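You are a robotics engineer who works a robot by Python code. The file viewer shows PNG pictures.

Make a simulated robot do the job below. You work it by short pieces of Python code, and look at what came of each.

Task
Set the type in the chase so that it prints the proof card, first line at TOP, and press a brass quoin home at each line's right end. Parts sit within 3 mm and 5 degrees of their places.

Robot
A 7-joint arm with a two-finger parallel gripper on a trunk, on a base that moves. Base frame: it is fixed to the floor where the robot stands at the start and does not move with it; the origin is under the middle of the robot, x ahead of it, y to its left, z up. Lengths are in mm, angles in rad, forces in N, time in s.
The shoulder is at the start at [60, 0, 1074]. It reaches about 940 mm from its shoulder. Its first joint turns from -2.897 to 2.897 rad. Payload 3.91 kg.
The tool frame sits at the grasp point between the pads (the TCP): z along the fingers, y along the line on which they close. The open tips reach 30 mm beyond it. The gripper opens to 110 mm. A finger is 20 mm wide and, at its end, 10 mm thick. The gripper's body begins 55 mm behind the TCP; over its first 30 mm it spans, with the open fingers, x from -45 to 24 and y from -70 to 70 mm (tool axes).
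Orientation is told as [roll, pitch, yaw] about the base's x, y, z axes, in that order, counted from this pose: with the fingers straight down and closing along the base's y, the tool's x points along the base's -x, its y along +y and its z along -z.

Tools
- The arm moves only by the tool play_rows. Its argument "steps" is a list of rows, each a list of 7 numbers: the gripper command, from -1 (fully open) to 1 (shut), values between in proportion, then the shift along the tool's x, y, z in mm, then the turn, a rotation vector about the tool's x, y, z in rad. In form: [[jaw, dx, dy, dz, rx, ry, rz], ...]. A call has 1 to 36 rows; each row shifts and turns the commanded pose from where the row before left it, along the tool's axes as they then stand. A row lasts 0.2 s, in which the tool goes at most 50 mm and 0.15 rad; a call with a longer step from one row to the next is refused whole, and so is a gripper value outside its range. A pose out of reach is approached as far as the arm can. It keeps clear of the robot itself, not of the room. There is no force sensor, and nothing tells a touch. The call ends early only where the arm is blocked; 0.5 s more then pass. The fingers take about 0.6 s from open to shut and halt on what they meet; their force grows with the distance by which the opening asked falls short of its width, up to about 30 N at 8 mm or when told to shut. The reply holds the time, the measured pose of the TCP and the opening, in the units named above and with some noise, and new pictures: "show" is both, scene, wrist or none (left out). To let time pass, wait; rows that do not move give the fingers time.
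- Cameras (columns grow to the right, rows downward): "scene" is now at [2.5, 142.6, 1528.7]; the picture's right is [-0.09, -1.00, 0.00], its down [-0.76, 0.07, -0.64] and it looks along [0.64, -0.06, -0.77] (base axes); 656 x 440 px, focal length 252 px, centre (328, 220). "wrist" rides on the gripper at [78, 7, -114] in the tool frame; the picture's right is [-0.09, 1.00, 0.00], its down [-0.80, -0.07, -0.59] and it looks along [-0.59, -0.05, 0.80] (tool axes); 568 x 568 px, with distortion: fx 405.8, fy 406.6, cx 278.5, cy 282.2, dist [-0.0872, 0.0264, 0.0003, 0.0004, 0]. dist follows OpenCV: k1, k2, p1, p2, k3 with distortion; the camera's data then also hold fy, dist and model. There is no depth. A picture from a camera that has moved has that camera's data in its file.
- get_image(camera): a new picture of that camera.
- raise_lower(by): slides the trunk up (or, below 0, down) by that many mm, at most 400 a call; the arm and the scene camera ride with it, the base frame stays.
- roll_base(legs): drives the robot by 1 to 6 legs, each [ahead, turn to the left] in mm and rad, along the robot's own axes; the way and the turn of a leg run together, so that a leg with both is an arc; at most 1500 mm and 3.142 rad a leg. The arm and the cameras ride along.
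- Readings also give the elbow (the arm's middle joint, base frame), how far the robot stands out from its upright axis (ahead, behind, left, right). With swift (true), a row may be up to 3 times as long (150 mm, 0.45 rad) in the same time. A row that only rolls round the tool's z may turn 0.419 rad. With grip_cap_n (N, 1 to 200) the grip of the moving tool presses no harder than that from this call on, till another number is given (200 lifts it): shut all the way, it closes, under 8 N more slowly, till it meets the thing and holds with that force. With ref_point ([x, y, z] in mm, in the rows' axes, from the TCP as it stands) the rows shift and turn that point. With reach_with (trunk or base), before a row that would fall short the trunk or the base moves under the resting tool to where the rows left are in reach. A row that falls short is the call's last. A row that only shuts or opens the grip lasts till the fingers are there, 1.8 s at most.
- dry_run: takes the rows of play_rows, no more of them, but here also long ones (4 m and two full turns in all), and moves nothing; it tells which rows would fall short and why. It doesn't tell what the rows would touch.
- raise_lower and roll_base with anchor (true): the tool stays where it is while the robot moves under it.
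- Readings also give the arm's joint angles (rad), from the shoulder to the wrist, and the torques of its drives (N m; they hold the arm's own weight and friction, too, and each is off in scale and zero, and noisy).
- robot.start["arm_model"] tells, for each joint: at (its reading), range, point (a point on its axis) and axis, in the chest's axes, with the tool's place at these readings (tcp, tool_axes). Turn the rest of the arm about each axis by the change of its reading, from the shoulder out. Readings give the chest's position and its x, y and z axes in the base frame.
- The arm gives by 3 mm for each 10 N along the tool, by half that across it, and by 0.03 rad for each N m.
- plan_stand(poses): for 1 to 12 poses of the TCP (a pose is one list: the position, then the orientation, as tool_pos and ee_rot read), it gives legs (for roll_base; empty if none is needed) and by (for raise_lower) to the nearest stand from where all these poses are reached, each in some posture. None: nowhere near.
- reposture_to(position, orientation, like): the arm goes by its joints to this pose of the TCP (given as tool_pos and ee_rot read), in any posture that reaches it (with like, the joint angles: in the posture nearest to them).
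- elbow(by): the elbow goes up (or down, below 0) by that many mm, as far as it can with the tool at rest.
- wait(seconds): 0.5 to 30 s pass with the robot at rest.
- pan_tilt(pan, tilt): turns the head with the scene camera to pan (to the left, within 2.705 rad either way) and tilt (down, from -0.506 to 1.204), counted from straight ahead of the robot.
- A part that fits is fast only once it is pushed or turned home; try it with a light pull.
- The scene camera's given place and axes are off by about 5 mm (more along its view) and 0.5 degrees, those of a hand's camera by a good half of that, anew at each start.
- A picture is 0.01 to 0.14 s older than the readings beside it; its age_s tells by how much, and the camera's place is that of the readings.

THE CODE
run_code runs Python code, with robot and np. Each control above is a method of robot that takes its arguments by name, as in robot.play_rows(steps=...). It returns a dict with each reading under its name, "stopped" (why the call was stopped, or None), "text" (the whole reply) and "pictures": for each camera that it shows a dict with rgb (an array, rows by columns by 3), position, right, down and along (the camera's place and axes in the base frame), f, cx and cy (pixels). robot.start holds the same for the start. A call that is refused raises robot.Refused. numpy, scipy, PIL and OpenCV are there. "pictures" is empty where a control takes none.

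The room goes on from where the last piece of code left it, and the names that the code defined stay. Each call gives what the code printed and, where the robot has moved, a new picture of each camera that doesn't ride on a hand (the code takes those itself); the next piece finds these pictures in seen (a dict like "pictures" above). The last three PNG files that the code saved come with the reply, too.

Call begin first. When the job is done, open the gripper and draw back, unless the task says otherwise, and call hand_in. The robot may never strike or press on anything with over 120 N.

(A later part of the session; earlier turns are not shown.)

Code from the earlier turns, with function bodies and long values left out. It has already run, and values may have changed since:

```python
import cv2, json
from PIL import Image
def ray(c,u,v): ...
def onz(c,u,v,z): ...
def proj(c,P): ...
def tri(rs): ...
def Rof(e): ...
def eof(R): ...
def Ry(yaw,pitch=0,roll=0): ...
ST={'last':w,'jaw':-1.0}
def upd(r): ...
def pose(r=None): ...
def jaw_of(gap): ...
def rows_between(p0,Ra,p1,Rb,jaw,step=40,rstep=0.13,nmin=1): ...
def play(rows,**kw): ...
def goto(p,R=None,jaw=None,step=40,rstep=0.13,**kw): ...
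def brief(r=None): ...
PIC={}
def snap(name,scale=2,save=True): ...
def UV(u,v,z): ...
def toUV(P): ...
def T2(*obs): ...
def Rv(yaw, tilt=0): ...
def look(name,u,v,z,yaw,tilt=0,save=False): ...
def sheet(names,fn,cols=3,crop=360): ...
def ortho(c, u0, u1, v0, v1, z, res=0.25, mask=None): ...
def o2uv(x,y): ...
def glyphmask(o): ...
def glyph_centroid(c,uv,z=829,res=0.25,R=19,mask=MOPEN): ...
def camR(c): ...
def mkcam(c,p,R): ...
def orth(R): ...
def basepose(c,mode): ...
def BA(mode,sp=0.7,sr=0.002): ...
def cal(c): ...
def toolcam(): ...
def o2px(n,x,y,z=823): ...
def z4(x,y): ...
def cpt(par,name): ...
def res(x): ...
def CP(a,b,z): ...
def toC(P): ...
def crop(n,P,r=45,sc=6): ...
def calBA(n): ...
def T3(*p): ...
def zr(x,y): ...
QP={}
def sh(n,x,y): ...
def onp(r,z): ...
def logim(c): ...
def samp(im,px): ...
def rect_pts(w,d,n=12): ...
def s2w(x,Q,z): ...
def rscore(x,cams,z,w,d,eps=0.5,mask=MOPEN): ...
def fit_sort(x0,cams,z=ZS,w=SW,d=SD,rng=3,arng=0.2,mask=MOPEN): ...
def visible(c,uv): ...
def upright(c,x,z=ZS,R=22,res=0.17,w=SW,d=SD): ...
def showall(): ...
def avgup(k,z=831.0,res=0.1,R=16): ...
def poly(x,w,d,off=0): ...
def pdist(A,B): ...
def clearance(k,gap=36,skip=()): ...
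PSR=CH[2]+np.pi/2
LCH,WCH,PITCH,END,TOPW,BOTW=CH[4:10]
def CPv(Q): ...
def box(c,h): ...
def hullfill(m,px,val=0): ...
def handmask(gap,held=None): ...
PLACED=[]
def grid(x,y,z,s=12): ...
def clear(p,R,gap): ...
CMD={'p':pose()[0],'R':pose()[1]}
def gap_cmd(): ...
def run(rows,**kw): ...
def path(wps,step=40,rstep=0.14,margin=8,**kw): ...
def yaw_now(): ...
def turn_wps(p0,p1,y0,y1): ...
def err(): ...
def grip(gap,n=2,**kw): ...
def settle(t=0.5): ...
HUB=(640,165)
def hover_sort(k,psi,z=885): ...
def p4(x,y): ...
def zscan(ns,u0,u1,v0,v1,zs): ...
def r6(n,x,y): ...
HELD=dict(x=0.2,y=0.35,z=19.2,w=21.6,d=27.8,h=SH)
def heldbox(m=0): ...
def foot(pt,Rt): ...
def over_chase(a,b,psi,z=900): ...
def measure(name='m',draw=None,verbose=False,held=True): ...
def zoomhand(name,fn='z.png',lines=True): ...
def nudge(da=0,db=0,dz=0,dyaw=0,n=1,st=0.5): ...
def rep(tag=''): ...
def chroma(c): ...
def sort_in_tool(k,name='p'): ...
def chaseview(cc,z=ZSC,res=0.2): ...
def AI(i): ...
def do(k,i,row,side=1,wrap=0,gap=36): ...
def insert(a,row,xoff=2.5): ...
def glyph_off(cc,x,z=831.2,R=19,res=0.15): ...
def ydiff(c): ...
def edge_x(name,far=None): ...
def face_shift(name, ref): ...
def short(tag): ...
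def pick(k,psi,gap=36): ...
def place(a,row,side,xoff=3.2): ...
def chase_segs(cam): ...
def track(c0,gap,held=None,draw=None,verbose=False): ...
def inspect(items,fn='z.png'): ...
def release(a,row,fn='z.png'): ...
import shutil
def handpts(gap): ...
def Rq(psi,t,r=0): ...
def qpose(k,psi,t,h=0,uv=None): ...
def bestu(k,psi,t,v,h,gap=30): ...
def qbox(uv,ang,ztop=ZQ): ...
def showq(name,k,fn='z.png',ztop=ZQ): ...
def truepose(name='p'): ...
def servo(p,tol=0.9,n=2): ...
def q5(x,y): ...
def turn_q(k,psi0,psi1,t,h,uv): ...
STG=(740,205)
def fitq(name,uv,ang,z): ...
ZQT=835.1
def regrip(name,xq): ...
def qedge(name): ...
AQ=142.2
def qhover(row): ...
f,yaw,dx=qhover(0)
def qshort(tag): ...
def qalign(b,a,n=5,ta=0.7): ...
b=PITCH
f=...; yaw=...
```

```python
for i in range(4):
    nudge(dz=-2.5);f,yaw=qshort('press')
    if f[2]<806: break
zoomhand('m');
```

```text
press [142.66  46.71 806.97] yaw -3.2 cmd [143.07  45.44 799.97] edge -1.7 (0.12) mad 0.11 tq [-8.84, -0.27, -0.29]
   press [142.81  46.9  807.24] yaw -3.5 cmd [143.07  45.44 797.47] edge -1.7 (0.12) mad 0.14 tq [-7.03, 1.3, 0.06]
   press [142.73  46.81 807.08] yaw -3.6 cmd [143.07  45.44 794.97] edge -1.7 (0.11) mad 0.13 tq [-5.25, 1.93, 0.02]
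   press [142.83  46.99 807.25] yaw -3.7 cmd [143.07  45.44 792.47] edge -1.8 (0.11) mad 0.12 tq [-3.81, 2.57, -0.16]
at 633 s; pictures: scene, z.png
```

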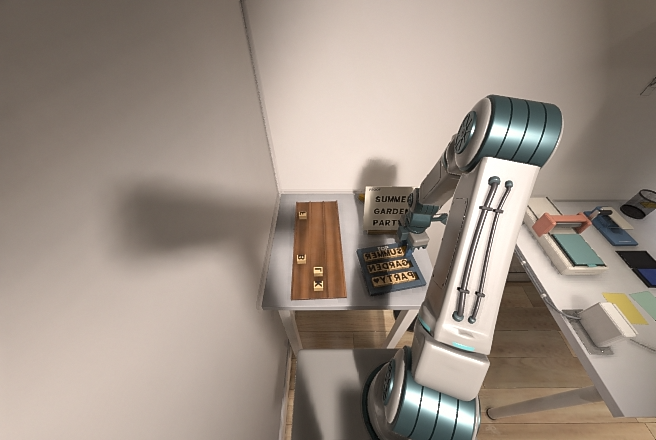

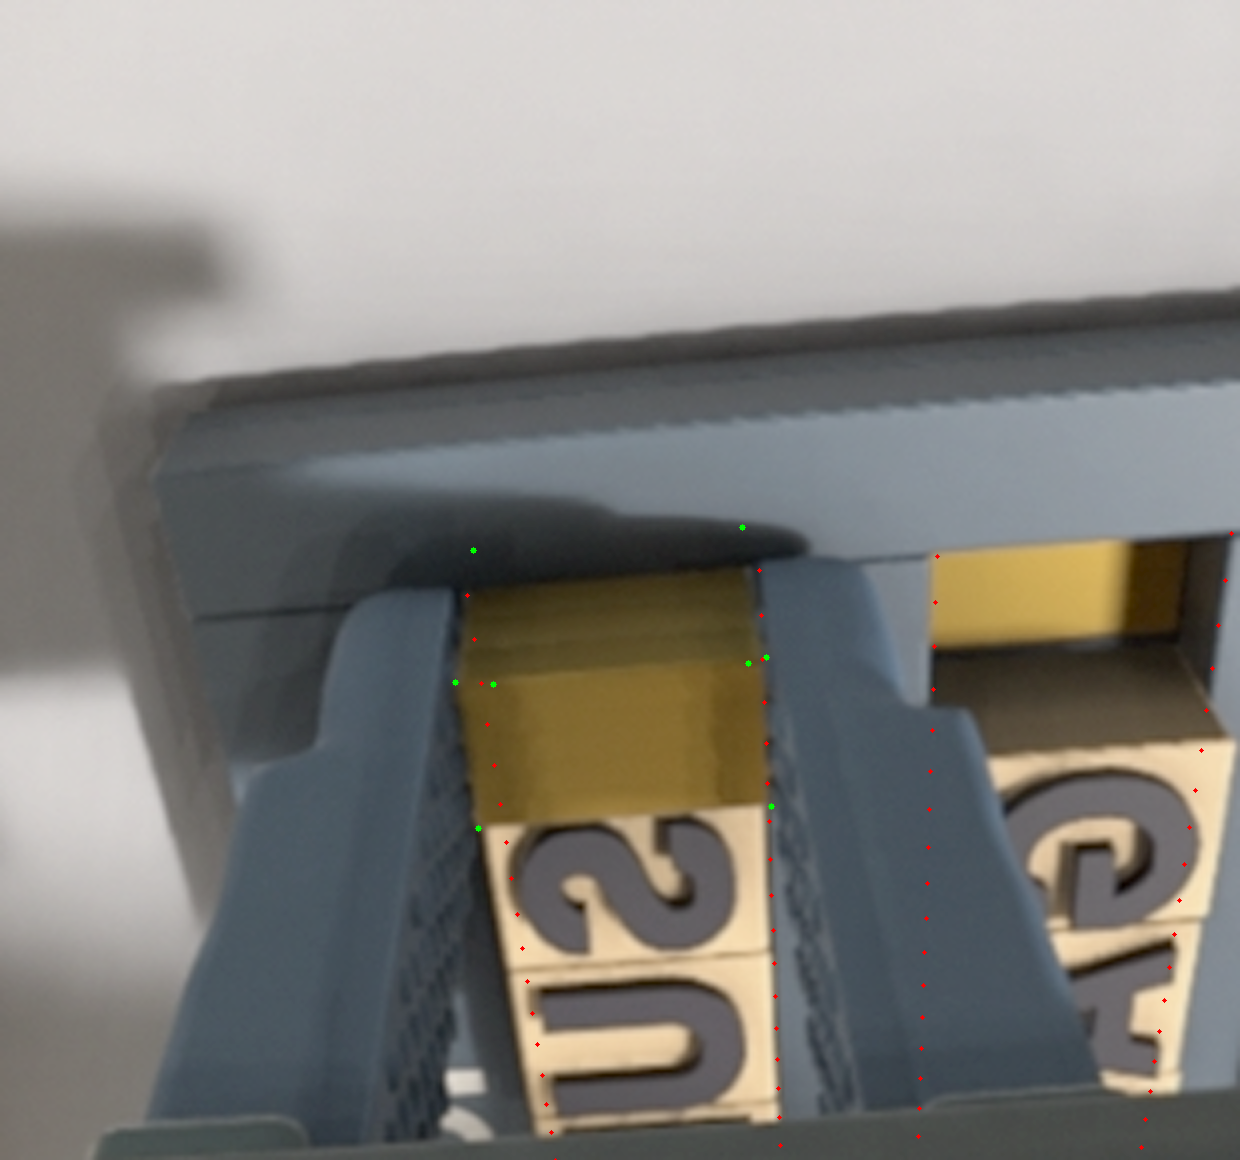

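```python
nudge(dz=14,n=3);f,yaw=qshort('unload')
for i in range(3):
    nudge(dz=1.5);f,yaw=qshort('pull')
    if f[2]>808.3: break
zoomhand('m');
```

```text
unload [142.72  46.83 807.01] yaw -3.7 cmd [143.07  45.44 806.47] edge -1.8 (0.11) mad 0.14 tq [-13.92, -1.66, 0.83]
   pull [141.3   46.24 808.34] yaw -3.0 cmd [143.07  45.44 807.97] edge 0.3 (0.21) mad 0.14 tq [-13.82, -1.92, 0.46]
at 636 s; pictures: scene, z.png
```

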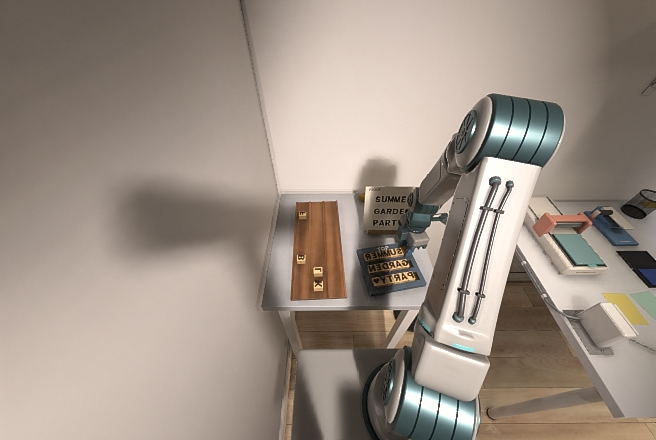

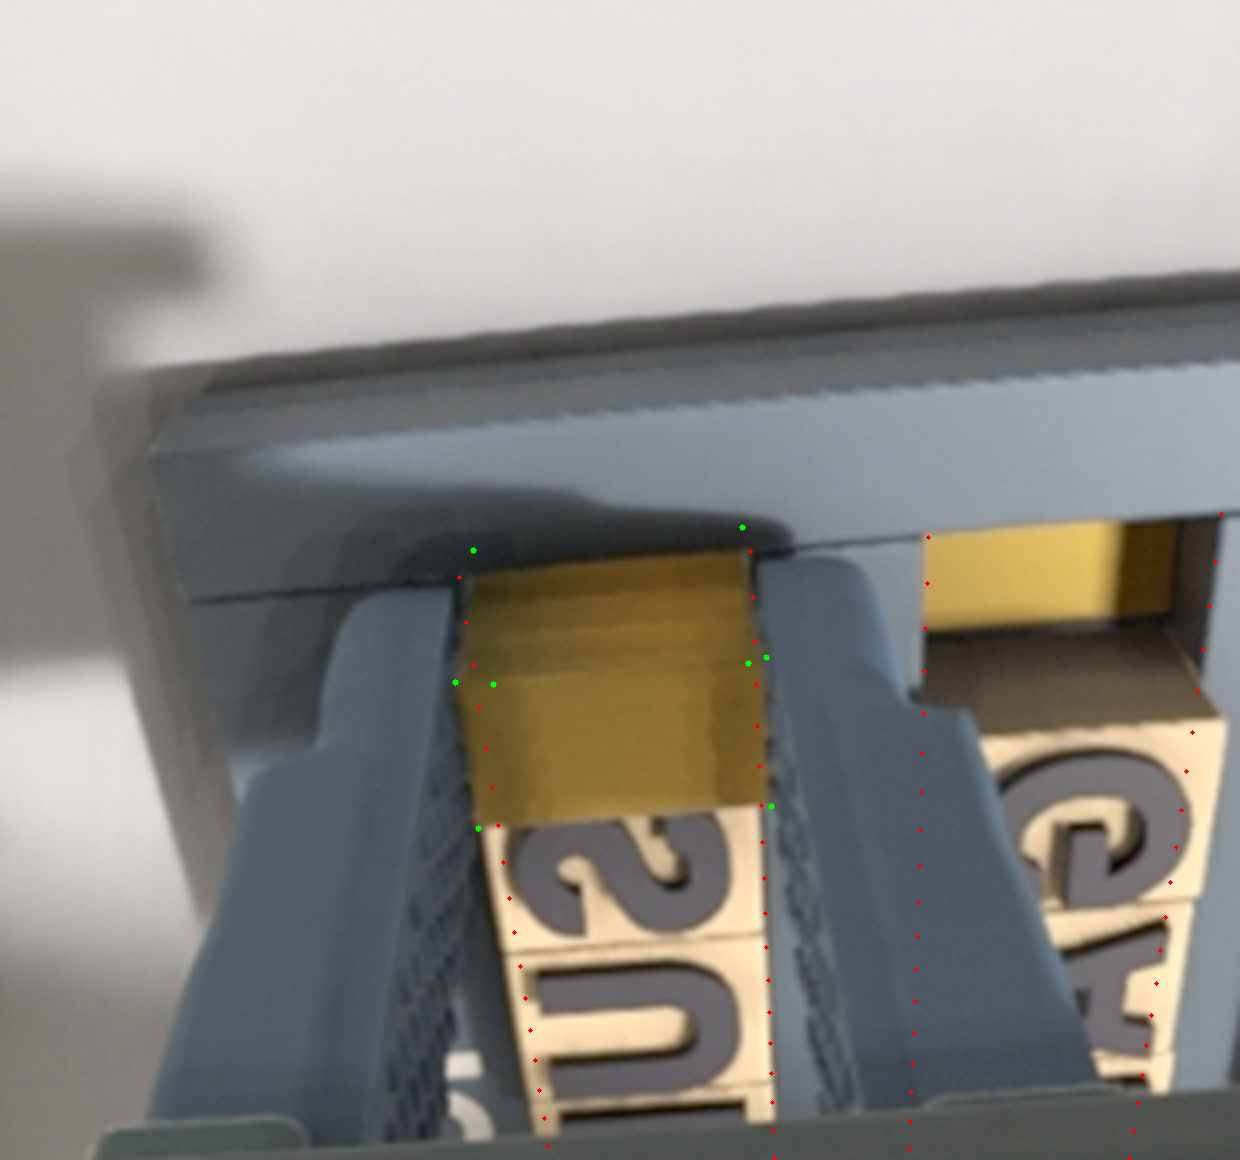

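```python
nudge(dz=-5,da=0.3,db=0.3,n=2);f,yaw=qshort('seat');nudge(dz=3);f,yaw=qshort('unload')
grip(33,n=2);nudge(dz=35,n=4)
PLACED.append(['q1',142.3,PITCH,8])
def cview(name,a,b,z,psi,tilt=0):
    p=CP(a,b,z);y0=yaw_now();p0=CMD['p'].copy()
    w=turn_wps(p0,p,y0,psi);w[-1]=(p,Rv(psi,tilt));path(w,step=25);settle();measure(name,held=False);return PIC[name]['cc']
grip(70,n=1)
cview('v1',140,20,885,PSR)
cview('v2',110,0,905,PSR-np.pi/2)
cview('v3',110,20,885,PSR-np.pi)
ims=[]
for n in('v1','v3'):
    print(toC(PIC[n]['cc']['position']))
def cortho(cc,z,a0,a1,b0,b1,res=0.08):
    aa,bb=np.meshgrid(np.arange(a0,a1,res),np.arange(b1,b0,-res))
    px=proj(cc,CPv(np.c_[aa.ravel(),bb.ravel(),np.full(aa.size,z)])).reshape(*aa.shape,2).astype(np.float32)
    return (255*(cv2.remap(cc['rgb'],px[...,0],px[...,1],cv2.INTER_CUBIC)/255.)**.7).astype(np.uint8)
Image.fromarray(np.hstack([cortho(PIC[n]['cc'],835,115,165,-25,70,0.1) for n in('v1','v2','v3')])).save('z.png')
```

```text
seat [141.66  46.11 806.14] yaw -2.8 cmd [143.37  45.74 802.97] edge -1.0 (0.19) mad 0.11 tq [-11.42, -0.49, 0.5]
   unload [141.68  46.1  806.19] yaw -3.0 cmd [143.37  45.74 805.97] edge -1.0 (0.18) mad 0.15 tq [-13.04, -1.09, 0.77]
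[214.72  12.99 994.67]
[ 31.63  25.06 995.79]
at 649 s; pictures: scene, z.png
```

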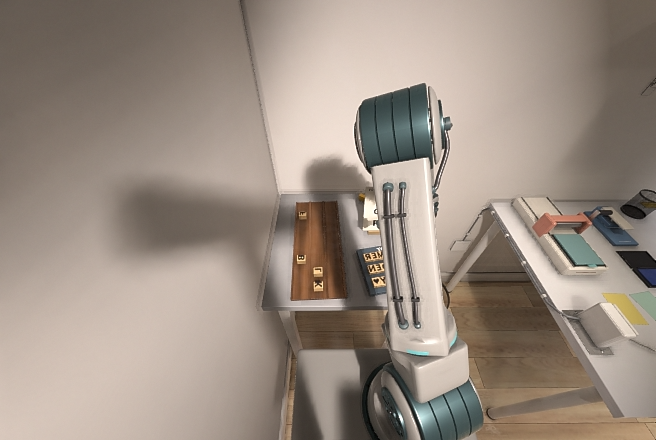

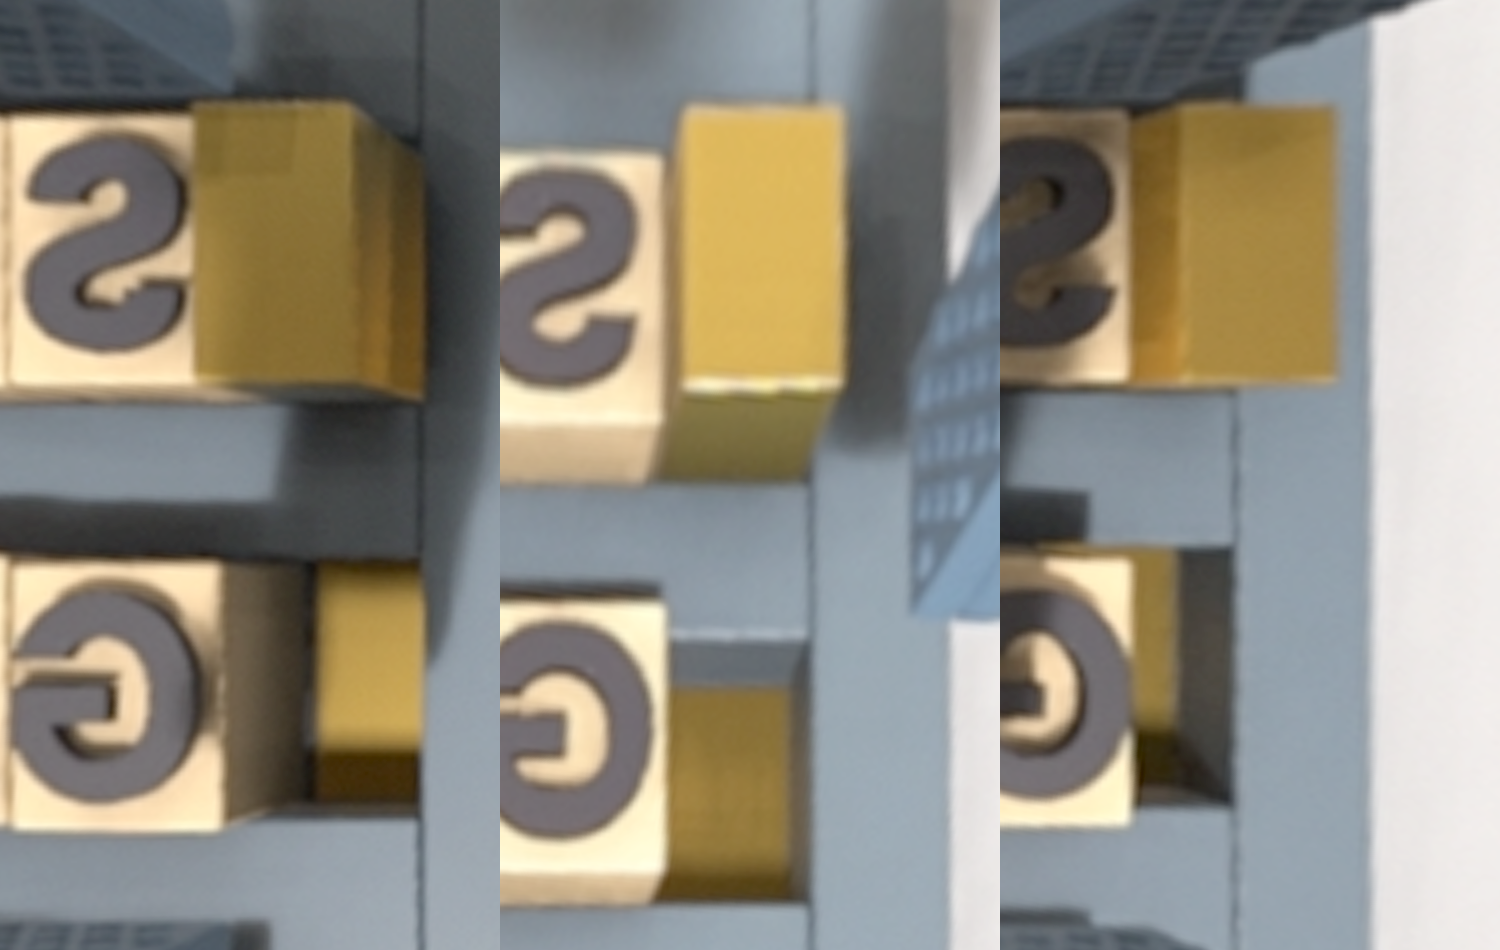

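```python
ZQC=833.8
def tipz(tag):
    c=snap('m',save=False);pt,Rt,cc,inf=track(c,ST['last']['finger_gap']);c['cc']=cc
    f=toC(pt+Rt[:,2]*30);print('  ',tag,'tip',f,'cmd',toC(CMD['p']+CMD['R'][:,2]*30),'read %.1f'%(pose()[0][2]-30),'rot',ST['last']['ee_rot'],'tq',ST['last']['joint torques'][1:6:2]);return f
def press(row,over=20):
    b=(1-row)*PITCH;p0=CMD['p'].copy();p0[2]=max(p0[2],885)
    path([(p0,None)]);ST['jaw']=1.0
    path(turn_wps(p0,CP(142,b,885),yaw_now(),PSR)+[(CP(142,b,870),None)],step=25);grip(0,n=2);settle()
    f=tipz('over');nudge(da=142.2-f[0],db=b-f[1],dz=ZQC+2-f[2]);f=tipz('near')
    nudge(dz=ZQC-f[2]-3,n=2);tipz('touch')
    for k in range(3): nudge(dz=-(over-3)/3,n=2);f=tipz('press')
    settle(0.5);nudge(dz=over+12,n=5);tipz('off')
press(0,21)
```

```text
over tip [140.69  46.24 839.76] cmd [142.    46.51 840.  ] read 841.3 rot [0.0, 0.001, 1.896] tq [-13.46, -2.58, 0.06]
   near tip [141.78  46.64 835.94] cmd [143.51  46.79 836.04] read 837.7 rot [0.0, 0.001, 1.896] tq [-13.53, -2.56, 0.05]
   touch tip [142.62  46.88 834.69] cmd [143.51  46.79 830.9 ] read 836.1 rot [-0.002, -0.001, 1.897] tq [-9.88, -0.21, 0.27]
   press tip [142.62  46.88 834.69] cmd [143.51  46.79 824.9 ] read 836.1 rot [-0.002, 0.001, 1.897] tq [-5.31, 1.13, -0.53]
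   press tip [142.62  46.92 834.66] cmd [143.51  46.79 818.9 ] read 836.0 rot [-0.003, 0.001, 1.897] tq [-0.73, 3.03, -0.98]
   press tip [142.59  47.   834.58] cmd [143.51  46.79 812.9 ] read 836.0 rot [-0.005, 0.002, 1.897] tq [4.1, 5.3, -1.29]
   off tip [141.78  46.46 846.23] cmd [143.51  46.79 845.9 ] read 847.8 rot [0.0, 0.0, 1.897] tq [-12.93, -2.66, 0.0]
at 664 s; pictures: scene
```

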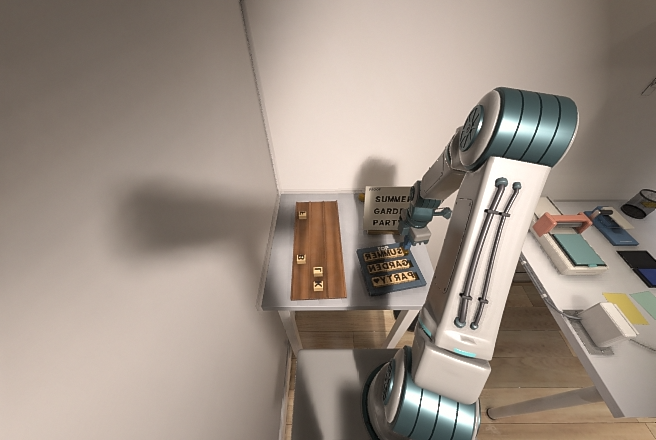

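```python
def pulltest(row):
    b=(1-row)*PITCH
    grip(34,n=3);HELD.update(x=-2.8,y=0.35,z=20,w=16,d=28,h=28)
    f,yaw=qshort('over');nudge(da=141.8-f[0],db=b-f[1],dz=815-f[2],n=2);f,yaw=qshort('near')
    nudge(da=(141.8-f[0])*.7,db=(b-f[1])*.7,dz=805.8-f[2],n=2);f,yaw=qshort('at')
    grip(0,n=3,grip_cap_n=15);f0,yaw=qshort('grip');z1=zoomhand('m',None)
    nudge(dz=1.5);f,yaw=qshort('pull');nudge(dz=1.5);f,yaw=qshort('pull');z2=zoomhand('m',None)
    Image.fromarray(np.hstack([z1[350:1050,250:1000],z2[350:1050,250:1000]])).save('z.png')
    nudge(dz=-3.5);f,yaw=qshort('back')
pulltest(0)
```

```text
over [139.11  46.37 828.78] yaw -4.1 cmd [140.71  46.44 827.9 ] edge 3.5 (0.15) mad 0.16 tq [-13.02, -2.69, 0.04]
   near [142.12  47.37 814.17] yaw -4.5 cmd [143.4   46.58 814.12] edge 2.2 (0.11) mad 0.12 tq [-13.85, -2.41, 0.06]
   at [142.32  46.78 806.67] yaw -5.0 cmd [143.18  45.98 805.75] edge -1.5 (0.12) mad 0.19 tq [-13.7, -2.38, 0.07]
   grip [142.15  46.57 806.5 ] yaw -4.9 cmd [143.18  45.98 805.75] edge -1.4 (0.12) mad 0.15 tq [-13.86, -1.66, 0.48]
   pull [142.18  46.19 807.35] yaw -4.4 cmd [143.18  45.98 807.25] edge -1.1 (0.09) mad 0.12 tq [-14.1, -2.9, 0.09]
   pull [142.14  46.09 808.69] yaw -5.3 cmd [143.18  45.98 808.75] edge -0.3 (0.11) mad 0.13 tq [-13.79, -1.55, 0.69]
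   back [142.11  46.09 805.99] yaw -5.0 cmd [143.18  45.98 805.25] edge -1.5 (0.09) mad 0.10 tq [-13.39, -1.12, 0.68]
at 671 s; pictures: scene, z.png
```

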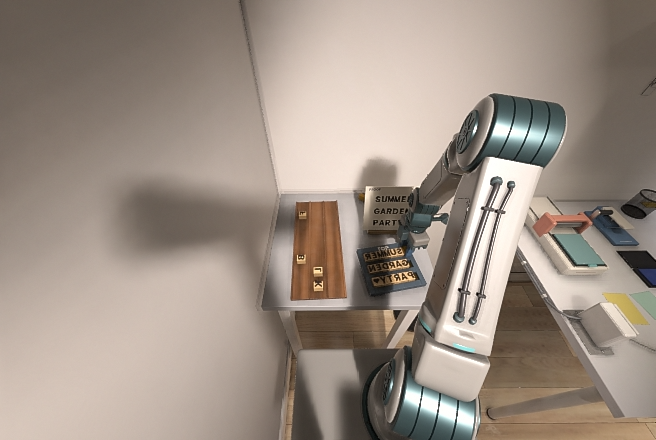

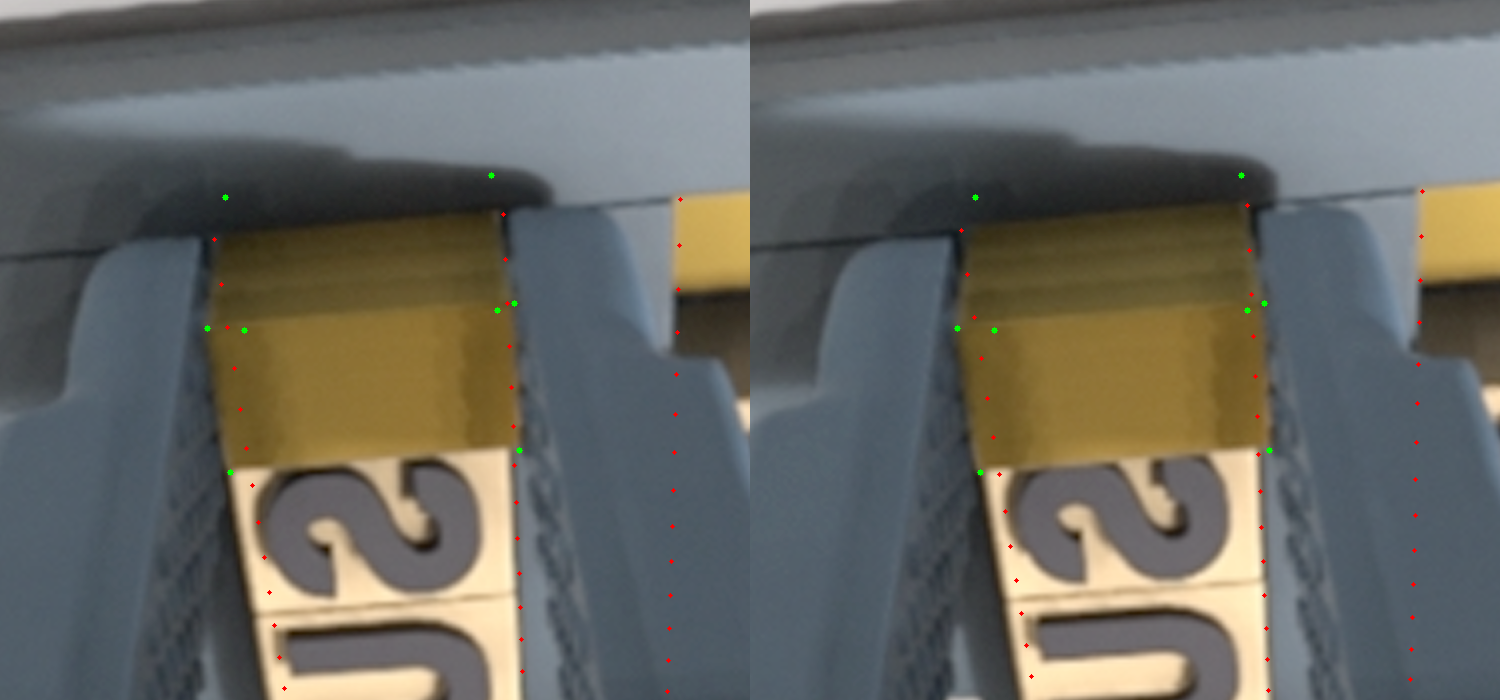

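```python
nudge(dz=-8,n=2);f,yaw=qshort('seat');nudge(dz=8.5,n=2)
grip(33,n=2);nudge(dz=35,n=4,st=0)
psi2=QP['q2'][1]-np.pi/2;t2=-0.35
for v in (180,150,120,100,73,50,26): print(v,[(u,{k:int(x) for k,x in clear(*qpose('q2',psi2,t2,28,(u,v)),38).items() if k!='left'}) for u in (900,920,936)])
```

```text
seat [142.3   46.46 804.22] yaw -3.6 cmd [143.18  45.98 797.25] edge -2.7 (0.10) mad 0.13 tq [-8.11, 1.02, 0.36]
180 [(900, {'card': 102, 'back': 53}), (920, {'card': 109, 'back': 33}), (936, {'card': 117, 'back': 17})]
150 [(900, {'card': 74, 'back': 53}), (920, {'card': 83, 'back': 33}), (936, {'card': 93, 'back': 17})]
120 [(900, {'card': 47, 'back': 53}), (920, {'card': 59, 'back': 33}), (936, {'card': 69, 'back': 17})]
100 [(900, {'card': 31, 'back': 53}), (920, {'card': 44, 'back': 33}), (936, {'card': 54, 'back': 17})]
73 [(900, {'card': 11, 'back': 53}), (920, {'card': 24, 'back': 33}), (936, {'card': 35, 'back': 17})]
50 [(900, {'card': 0, 'back': 53}), (920, {'card': 14, 'back': 33}), (936, {'card': 29, 'back': 17})]
26 [(900, {'card': 0, 'back': 53}), (920, {'card': 14, 'back': 33}), (936, {'card': 29, 'back': 17})]
at 676 s; pictures: scene
```

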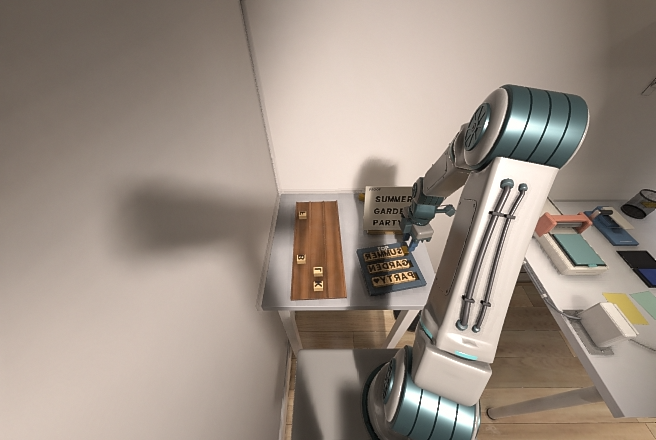

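```python
ST['jaw']=jaw_of(38)
p0=CMD['p'].copy();p0[2]=905;hub=UV(*HUB,905)
path([(p0,None),(hub,None)]+turn_wps(hub,UV(760,180,905),yaw_now(),psi2)+[qpose('q2',psi2,t2,50,(880,170)),qpose('q2',psi2,t2,32,(925,110))],step=30,margin=12)
path([qpose('q2',psi2,t2,30,(934,75)),qpose('q2',psi2,t2,30,(935,26))],step=12,margin=12);settle();brief();print(err(),clear(*pose(),38))
snap('qh',save=False);showq('qh','q2')
```

```text
t 686.0 pos [912.0, 170.1, 873.0] rot [-0.003, -0.351, -0.48] gap 37.5 q [-0.361, 1.077, -0.534, 1.199, 0.349, 0.693, 0.532] elb [534.0, 211.1, 1225.0]
[-1.15  1.08  0.16 -2.96  0.41 -4.81] {'card': np.float64(26.938324086850077), 'back': np.float64(19.395897255216823), 'left': np.float64(237.6284710055959)}
at 686 s; pictures: scene, z.png
```

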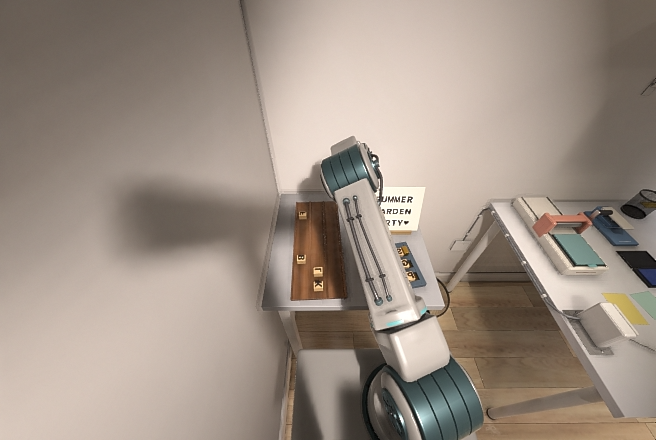

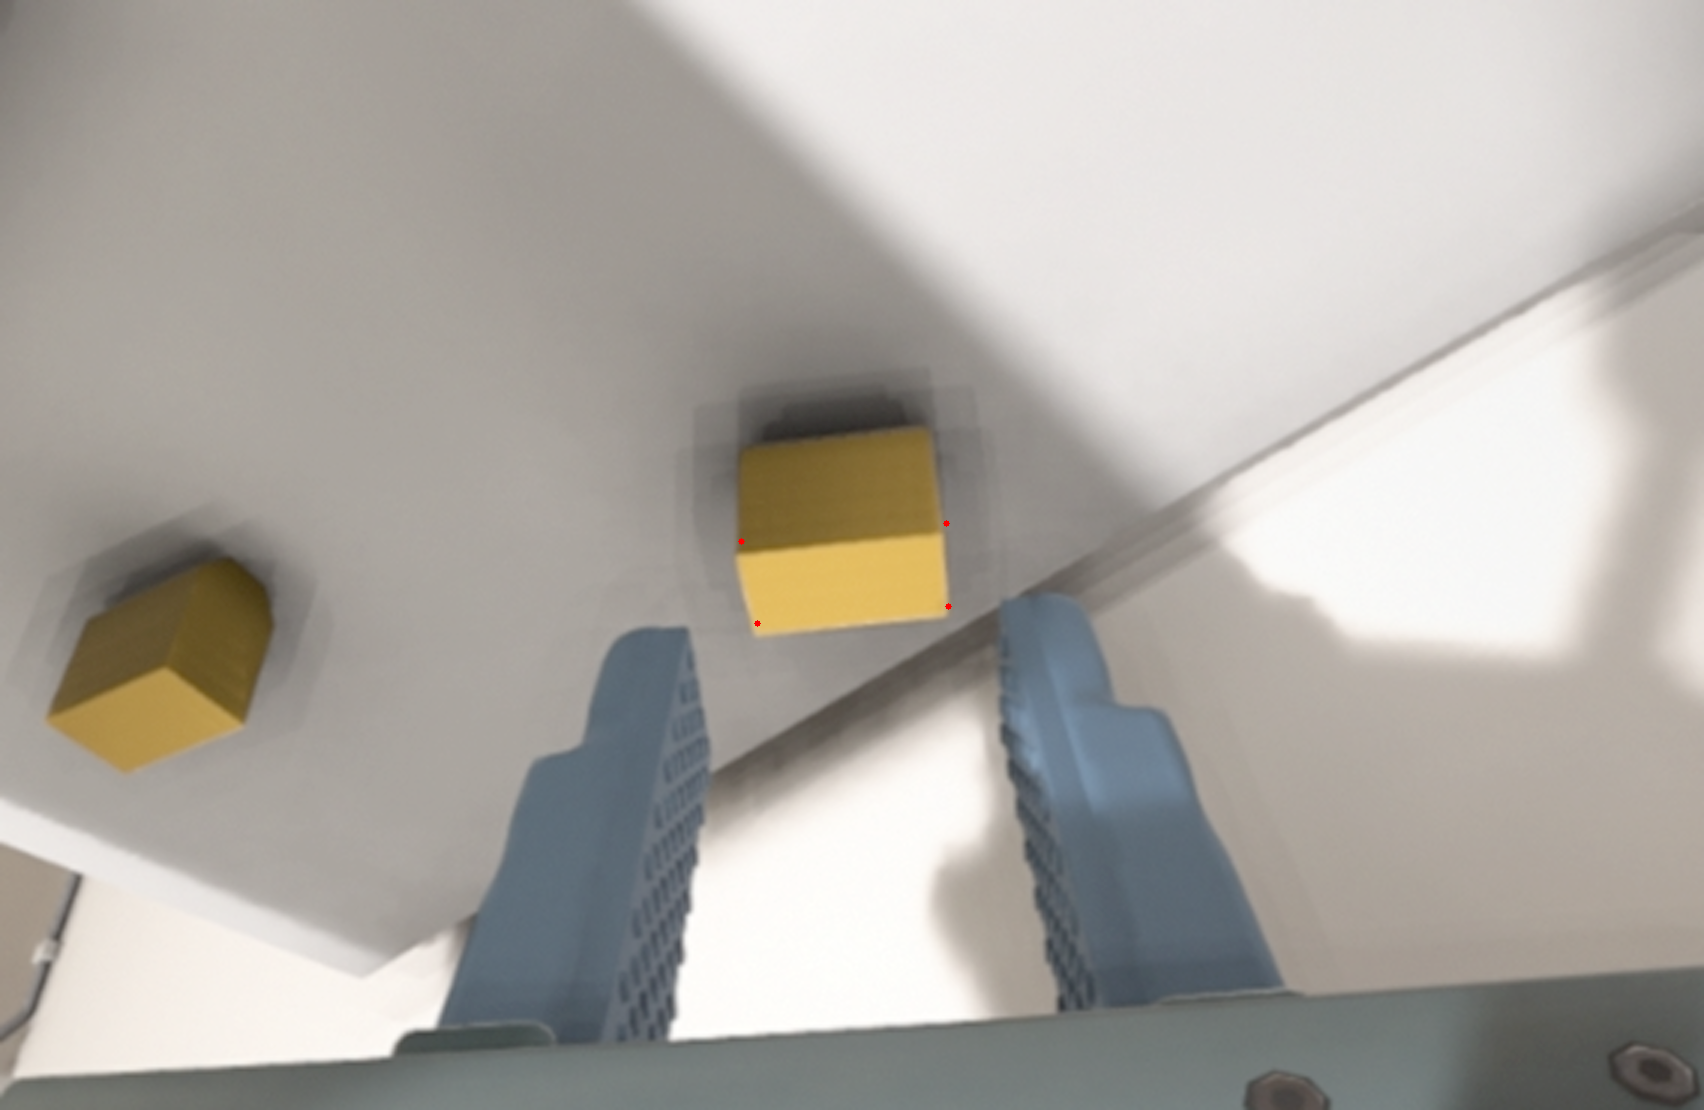

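```python
uv2=QP['q2'][0][:2]+np.array([0.3,-0.8])
p,R=qpose('q2',psi2,t2,0.5,uv2)
path([(p,R)],step=8,margin=12);settle();pt,Rt=servo(p);print(toUV(pt-p),clear(*pose(),38))
grip(0,n=3,grip_cap_n=28);pt,Rt=truepose('qg');brief();zgr=pt[2]
assert 25<ST['last']['finger_gap']<29
path([qpose('q2',psi2,t2,25,uv2)],step=10,margin=12);snap('qg2',save=False)
path([qpose('q2',psi2,t2,30,(934,75)),qpose('q2',psi2,t2,35,(925,110)),qpose('q2',psi2,t2,55,(880,170)),qpose('q2',psi2,t2,55,STG)],step=15,margin=12)
path(turn_q('q2',psi2,-np.pi/2+0.6,t2,55,STG)+[qpose('q2',-np.pi/2+0.6,t2,18,STG)],step=15,rstep=0.1);settle();snap('qg3',save=False);brief()
Image.fromarray(np.hstack([(255*(cv2.resize(PIC[n]['rgb'][150:290,225:340],None,fx=5,fy=5,interpolation=cv2.INTER_CUBIC)/255.)**.7).astype(np.uint8) for n in('qg','qg2','qg3')])).save('z.png')
def setdown(zgr):
    pt,Rt=truepose();nudge(dz=12-(pt[2]-zgr));pt,Rt=truepose();print('%.1f cmd %.1f'%(pt[2]-zgr,CMD['p'][2]-zgr),ST['last']['joint torques'])
    d0=pt[2]-CMD['p'][2]
    for i in range(5):
        nudge(dz=-1.3);pt,Rt=truepose('qs');print('%.1f cmd %.1f'%(pt[2]-zgr,CMD['p'][2]-zgr),ST['last']['joint torques'])
        if pt[2]-CMD['p'][2]-d0>1.3: break
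setdown(zgr)
```

```text
[-0.1   0.68  0.6 ] {'card': np.float64(24.22688132965495), 'back': np.float64(16.80860409120021), 'left': np.float64(237.9852588037285)}
t 690.6 pos [914.7, 170.2, 844.2] rot [-0.002, -0.352, -0.48] gap 27.3 q [-0.347, 1.129, -0.518, 1.18, 0.356, 0.658, 0.536] elb [545.5, 214.0, 1206.4]
t 699.1 pos [693.5, 321.9, 861.7] rot [0.0, -0.348, -0.819] gap 27.3 q [-1.009, 0.937, -0.742, 1.738, 0.398, 0.623, 1.162] elb [374.8, 341.7, 1278.2]
12.6 cmd 10.8 [-0.19, -15.8, -5.24, -2.46, -0.32, -0.14, 0.07]
11.0 cmd 9.5 [-0.25, -15.85, -5.21, -2.59, -0.32, -0.14, 0.05]
10.6 cmd 8.2 [-0.15, -15.84, -5.18, -2.55, -0.32, -0.15, 0.08]
8.6 cmd 6.9 [-0.19, -15.85, -5.24, -2.47, -0.32, -0.14, 0.07]
8.2 cmd 5.6 [0.52, -14.38, -4.72, -1.49, -0.27, 0.08, 0.07]
8.2 cmd 4.3 [-0.15, -13.97, -3.84, -1.62, 0.01, -0.02, 0.12]
at 705 s; pictures: scene, z.png
```

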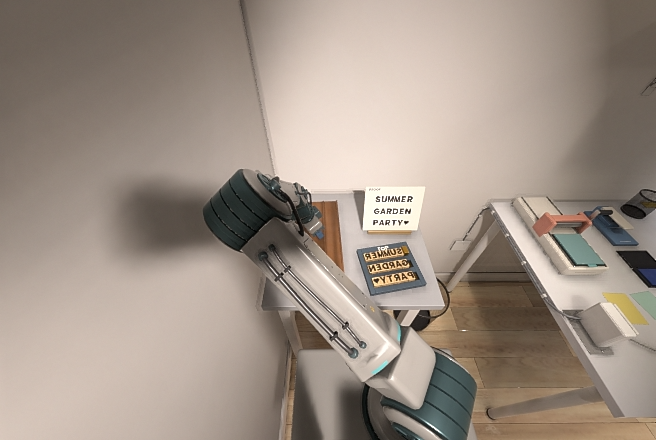

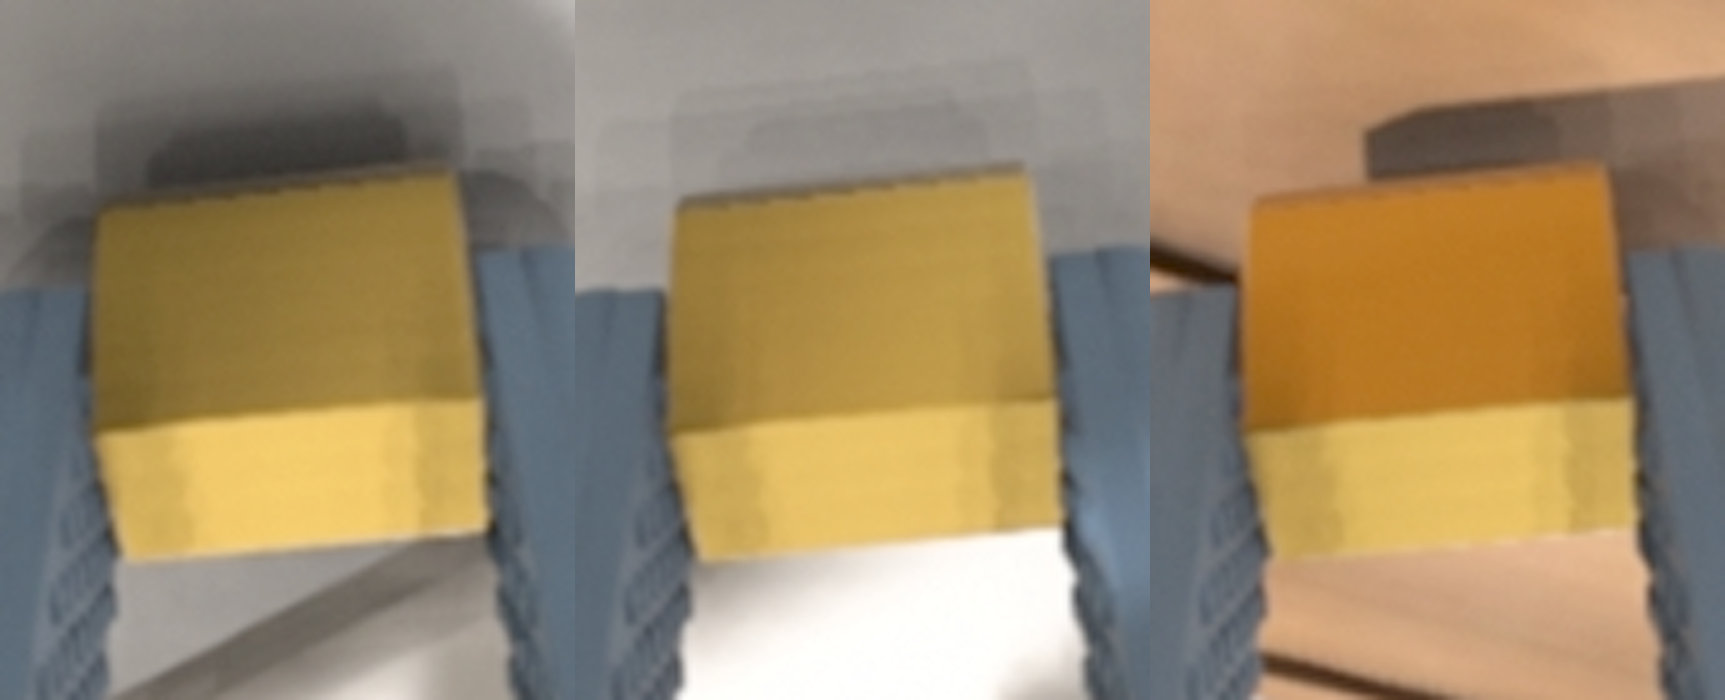

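```python
nudge(dz=2.3);grip(37,n=3);settle();nudge(dz=35,n=4,st=0)
path([(UV(*STG,890),Rv(-0.5))]+turn_wps(UV(*STG,890),UV(*STG,885),-0.5,0.6+np.pi/2));settle()
snap('qh',save=False);ZQT=835.6
xq=fitq('qh',np.array(STG)+[0,0],0.6,ZQT);shutil.copy('z.png','z2.png')
assert np.linalg.norm(xq[:2]-STG)<5 and abs(xq[2]-0.6)<0.08
regrip('q2',xq)
f,yaw,dx=qhover(1);zoomhand('ref');
```

```text
fit [738.25 205.72] 35.649131979553225 13.409021377563477
in tool [-2.05 -0.14 18.74] gap 27.1
hover [140.58  -1.44 838.9 ] yaw 0.0 mad 0.18 edge -1.0999999999999974 0.30792245
at 725 s; pictures: scene, z2.png, z.png
```

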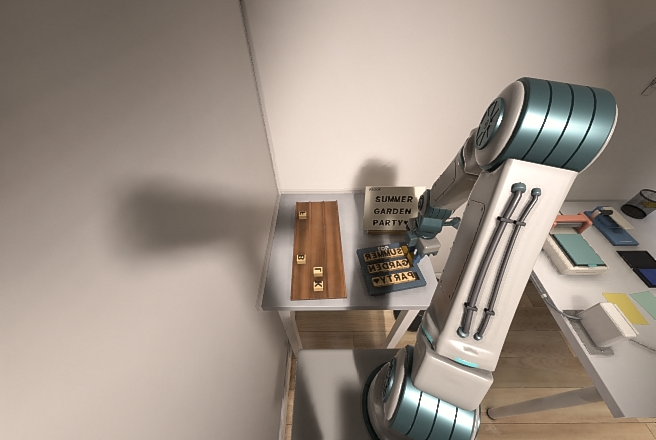

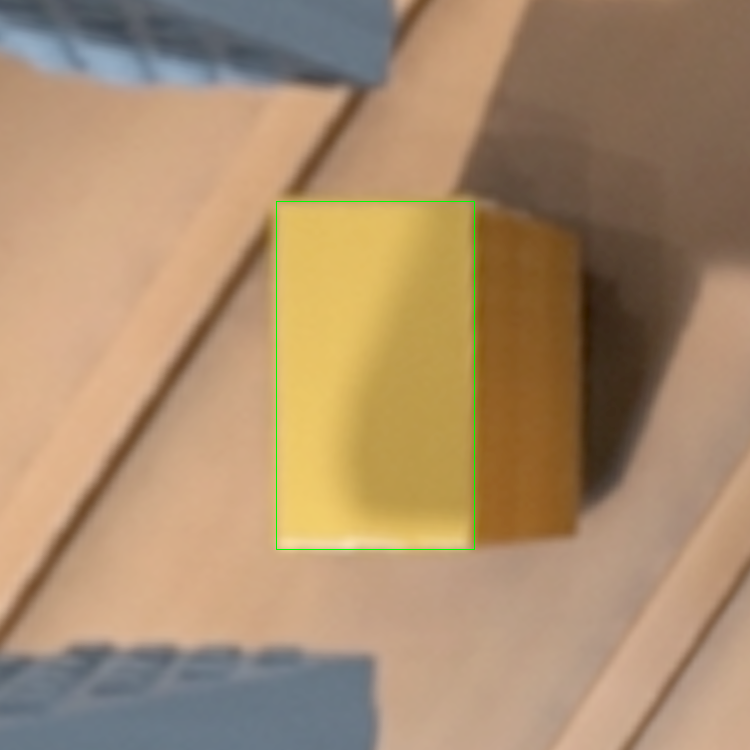

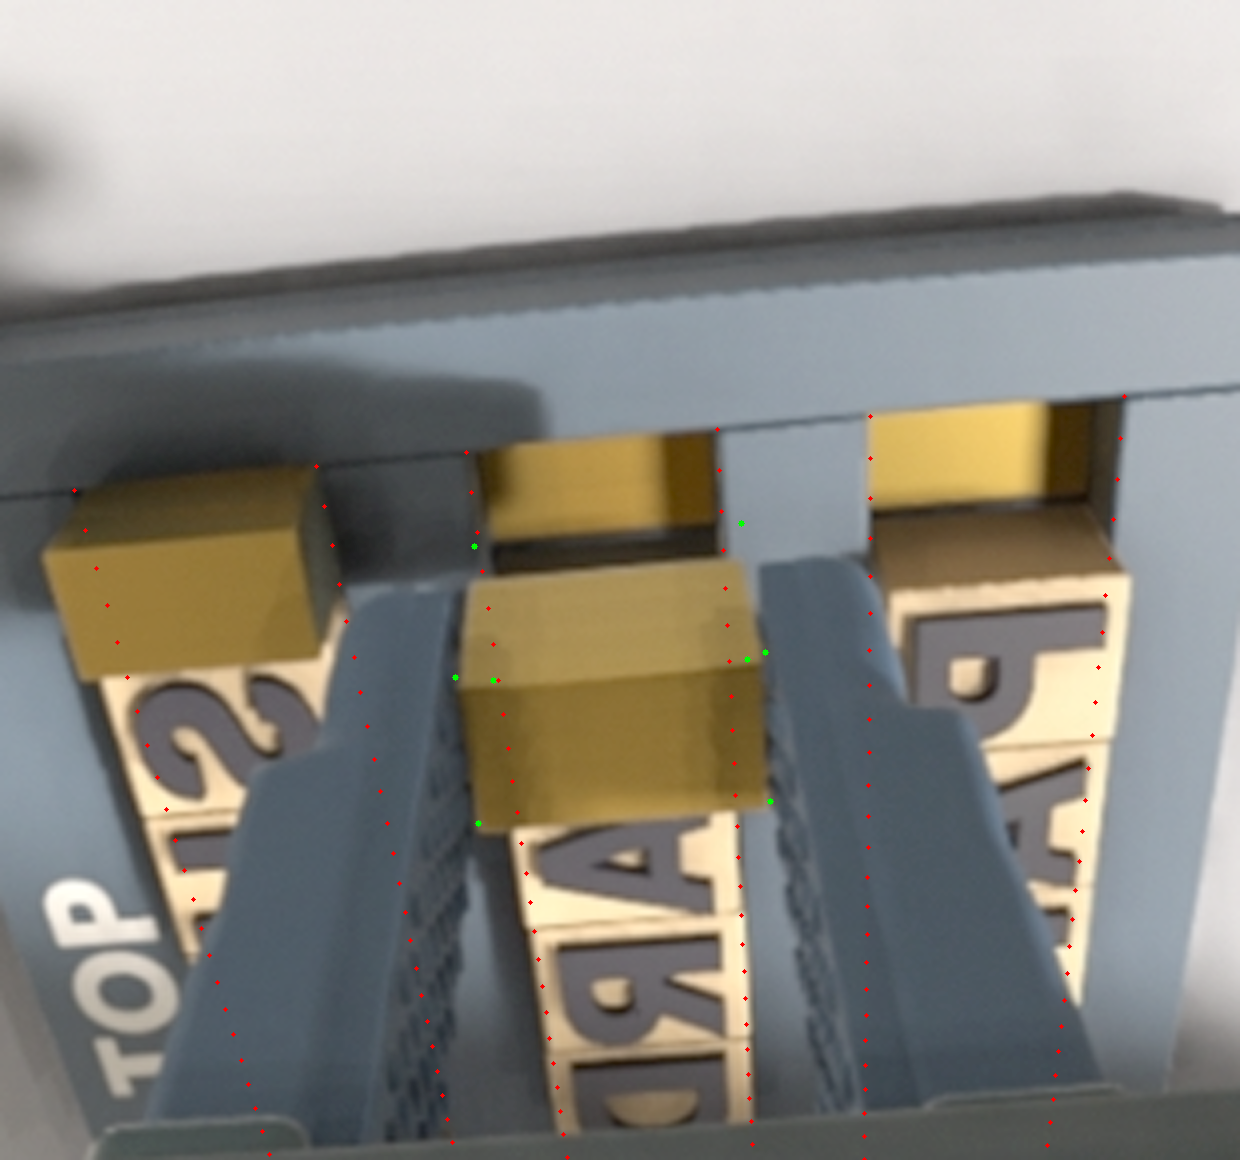

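```python
def qinsert(row,f,yaw,dx):
    HELD['x']+=dx;b=(1-row)*PITCH
    nudge(da=(143.2-f[0]-dx)*.8,db=(b-f[1])*.7,dz=825-f[2],dyaw=-yaw*.8,n=2)
    f,yaw=qshort('mid')
    nudge(da=(142.6-f[0])*.6,db=(b-f[1])*.6,dz=819.3-f[2]);f=qalign(b,142.5)
    nudge(dz=813.5-f[2]);f,yaw=qshort('enter')
    if f[2]>815: zoomhand('m');raise RuntimeError('not in')
    nudge(dz=809.5-f[2],da=(142.2-f[0])*.6,db=(b-f[1])*.6);f,yaw=qshort('down')
    nudge(dz=-4.5);f,yaw=qshort('down')
    if f[2]>808: zoomhand('m');raise RuntimeError('stuck high')
    nudge(dz=-8,n=2);f,yaw=qshort('press');zoomhand('m','z2.png')
    nudge(dz=8,n=2);f,yaw=qshort('unload')
    grip(33,n=2);nudge(dz=40,n=4)
    PLACED.append([HELD['name'],142.2,b,8]);inspect([])
qinsert(1,f,yaw,dx)
psi3=QP['q3'][1]-np.pi
for t3 in (-0.35,-0.45,-0.55):
  for h in (0,10,22):
    print(t3,h,[(u,[int(x) for k,x in clear(*qpose('q3',psi3,t3,h,(u,-74)),26).items() if k!='left']) for u in (878,882,886,890)])
```

```text
mid [143.46  -0.43 823.62] yaw 0.2 cmd [144.07   1.01 824.1 ] edge -0.7 (0.07) mad 0.17 tq [-12.55, -2.27, 0.06]
   at [143.1   -0.11 819.78] yaw -0.1 cmd [143.55   1.27 819.79] edge 3.6 (0.24) mad 0.18 tq [-12.86, -2.24, 0.06]
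   enter [142.59   0.07 814.02] yaw 0.1 cmd [143.55   1.27 813.51] edge 1.8 (0.17) mad 0.15 tq [-12.87, -2.14, 0.08]
   down [142.61   0.18 809.67] yaw 0.3 cmd [143.32   1.22 808.98] edge -0.2 (0.10) mad 0.15 tq [-12.95, -2.03, 0.05]
   down [142.43  -0.12 806.38] yaw 0.1 cmd [143.32   1.22 804.48] edge -1.7 (0.09) mad 0.13 tq [-11.61, -1.54, -0.15]
   press [142.44  -0.11 806.37] yaw 0.5 cmd [143.32   1.22 796.48] edge -1.7 (0.08) mad 0.15 tq [-5.76, 0.33, -0.95]
   unload [142.42  -0.11 806.38] yaw 0.3 cmd [143.32   1.22 804.48] edge -1.7 (0.09) mad 0.13 tq [-11.36, -1.32, 0.05]
-0.35 0 [(878, [15, 24]), (882, [18, 20]), (886, [22, 16]), (890, [26, 12])]
-0.35 10 [(878, [11, 24]), (882, [15, 20]), (886, [18, 16]), (890, [22, 12])]
-0.35 22 [(878, [7, 24]), (882, [10, 20]), (886, [14, 16]), (890, [18, 12])]
-0.45 0 [(878, [19, 17]), (882, [23, 13]), (886, [26, 9]), (890, [30, 5])]
-0.45 10 [(878, [15, 17]), (882, [19, 13]), (886, [23, 9]), (890, [27, 5])]
-0.45 22 [(878, [11, 17]), (882, [15, 13]), (886, [19, 9]), (890, [22, 5])]
-0.55 0 [(878, [24, 11]), (882, [28, 7]), (886, [31, 3]), (890, [35, 0])]
-0.55 10 [(878, [20, 11]), (882, [24, 7]), (886, [28, 3]), (890, [32, 0])]
-0.55 22 [(878, [16, 11]), (882, [20, 7]), (886, [24, 3]), (890, [27, 0])]
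at 735 s; pictures: scene, z2.png, z.png
```

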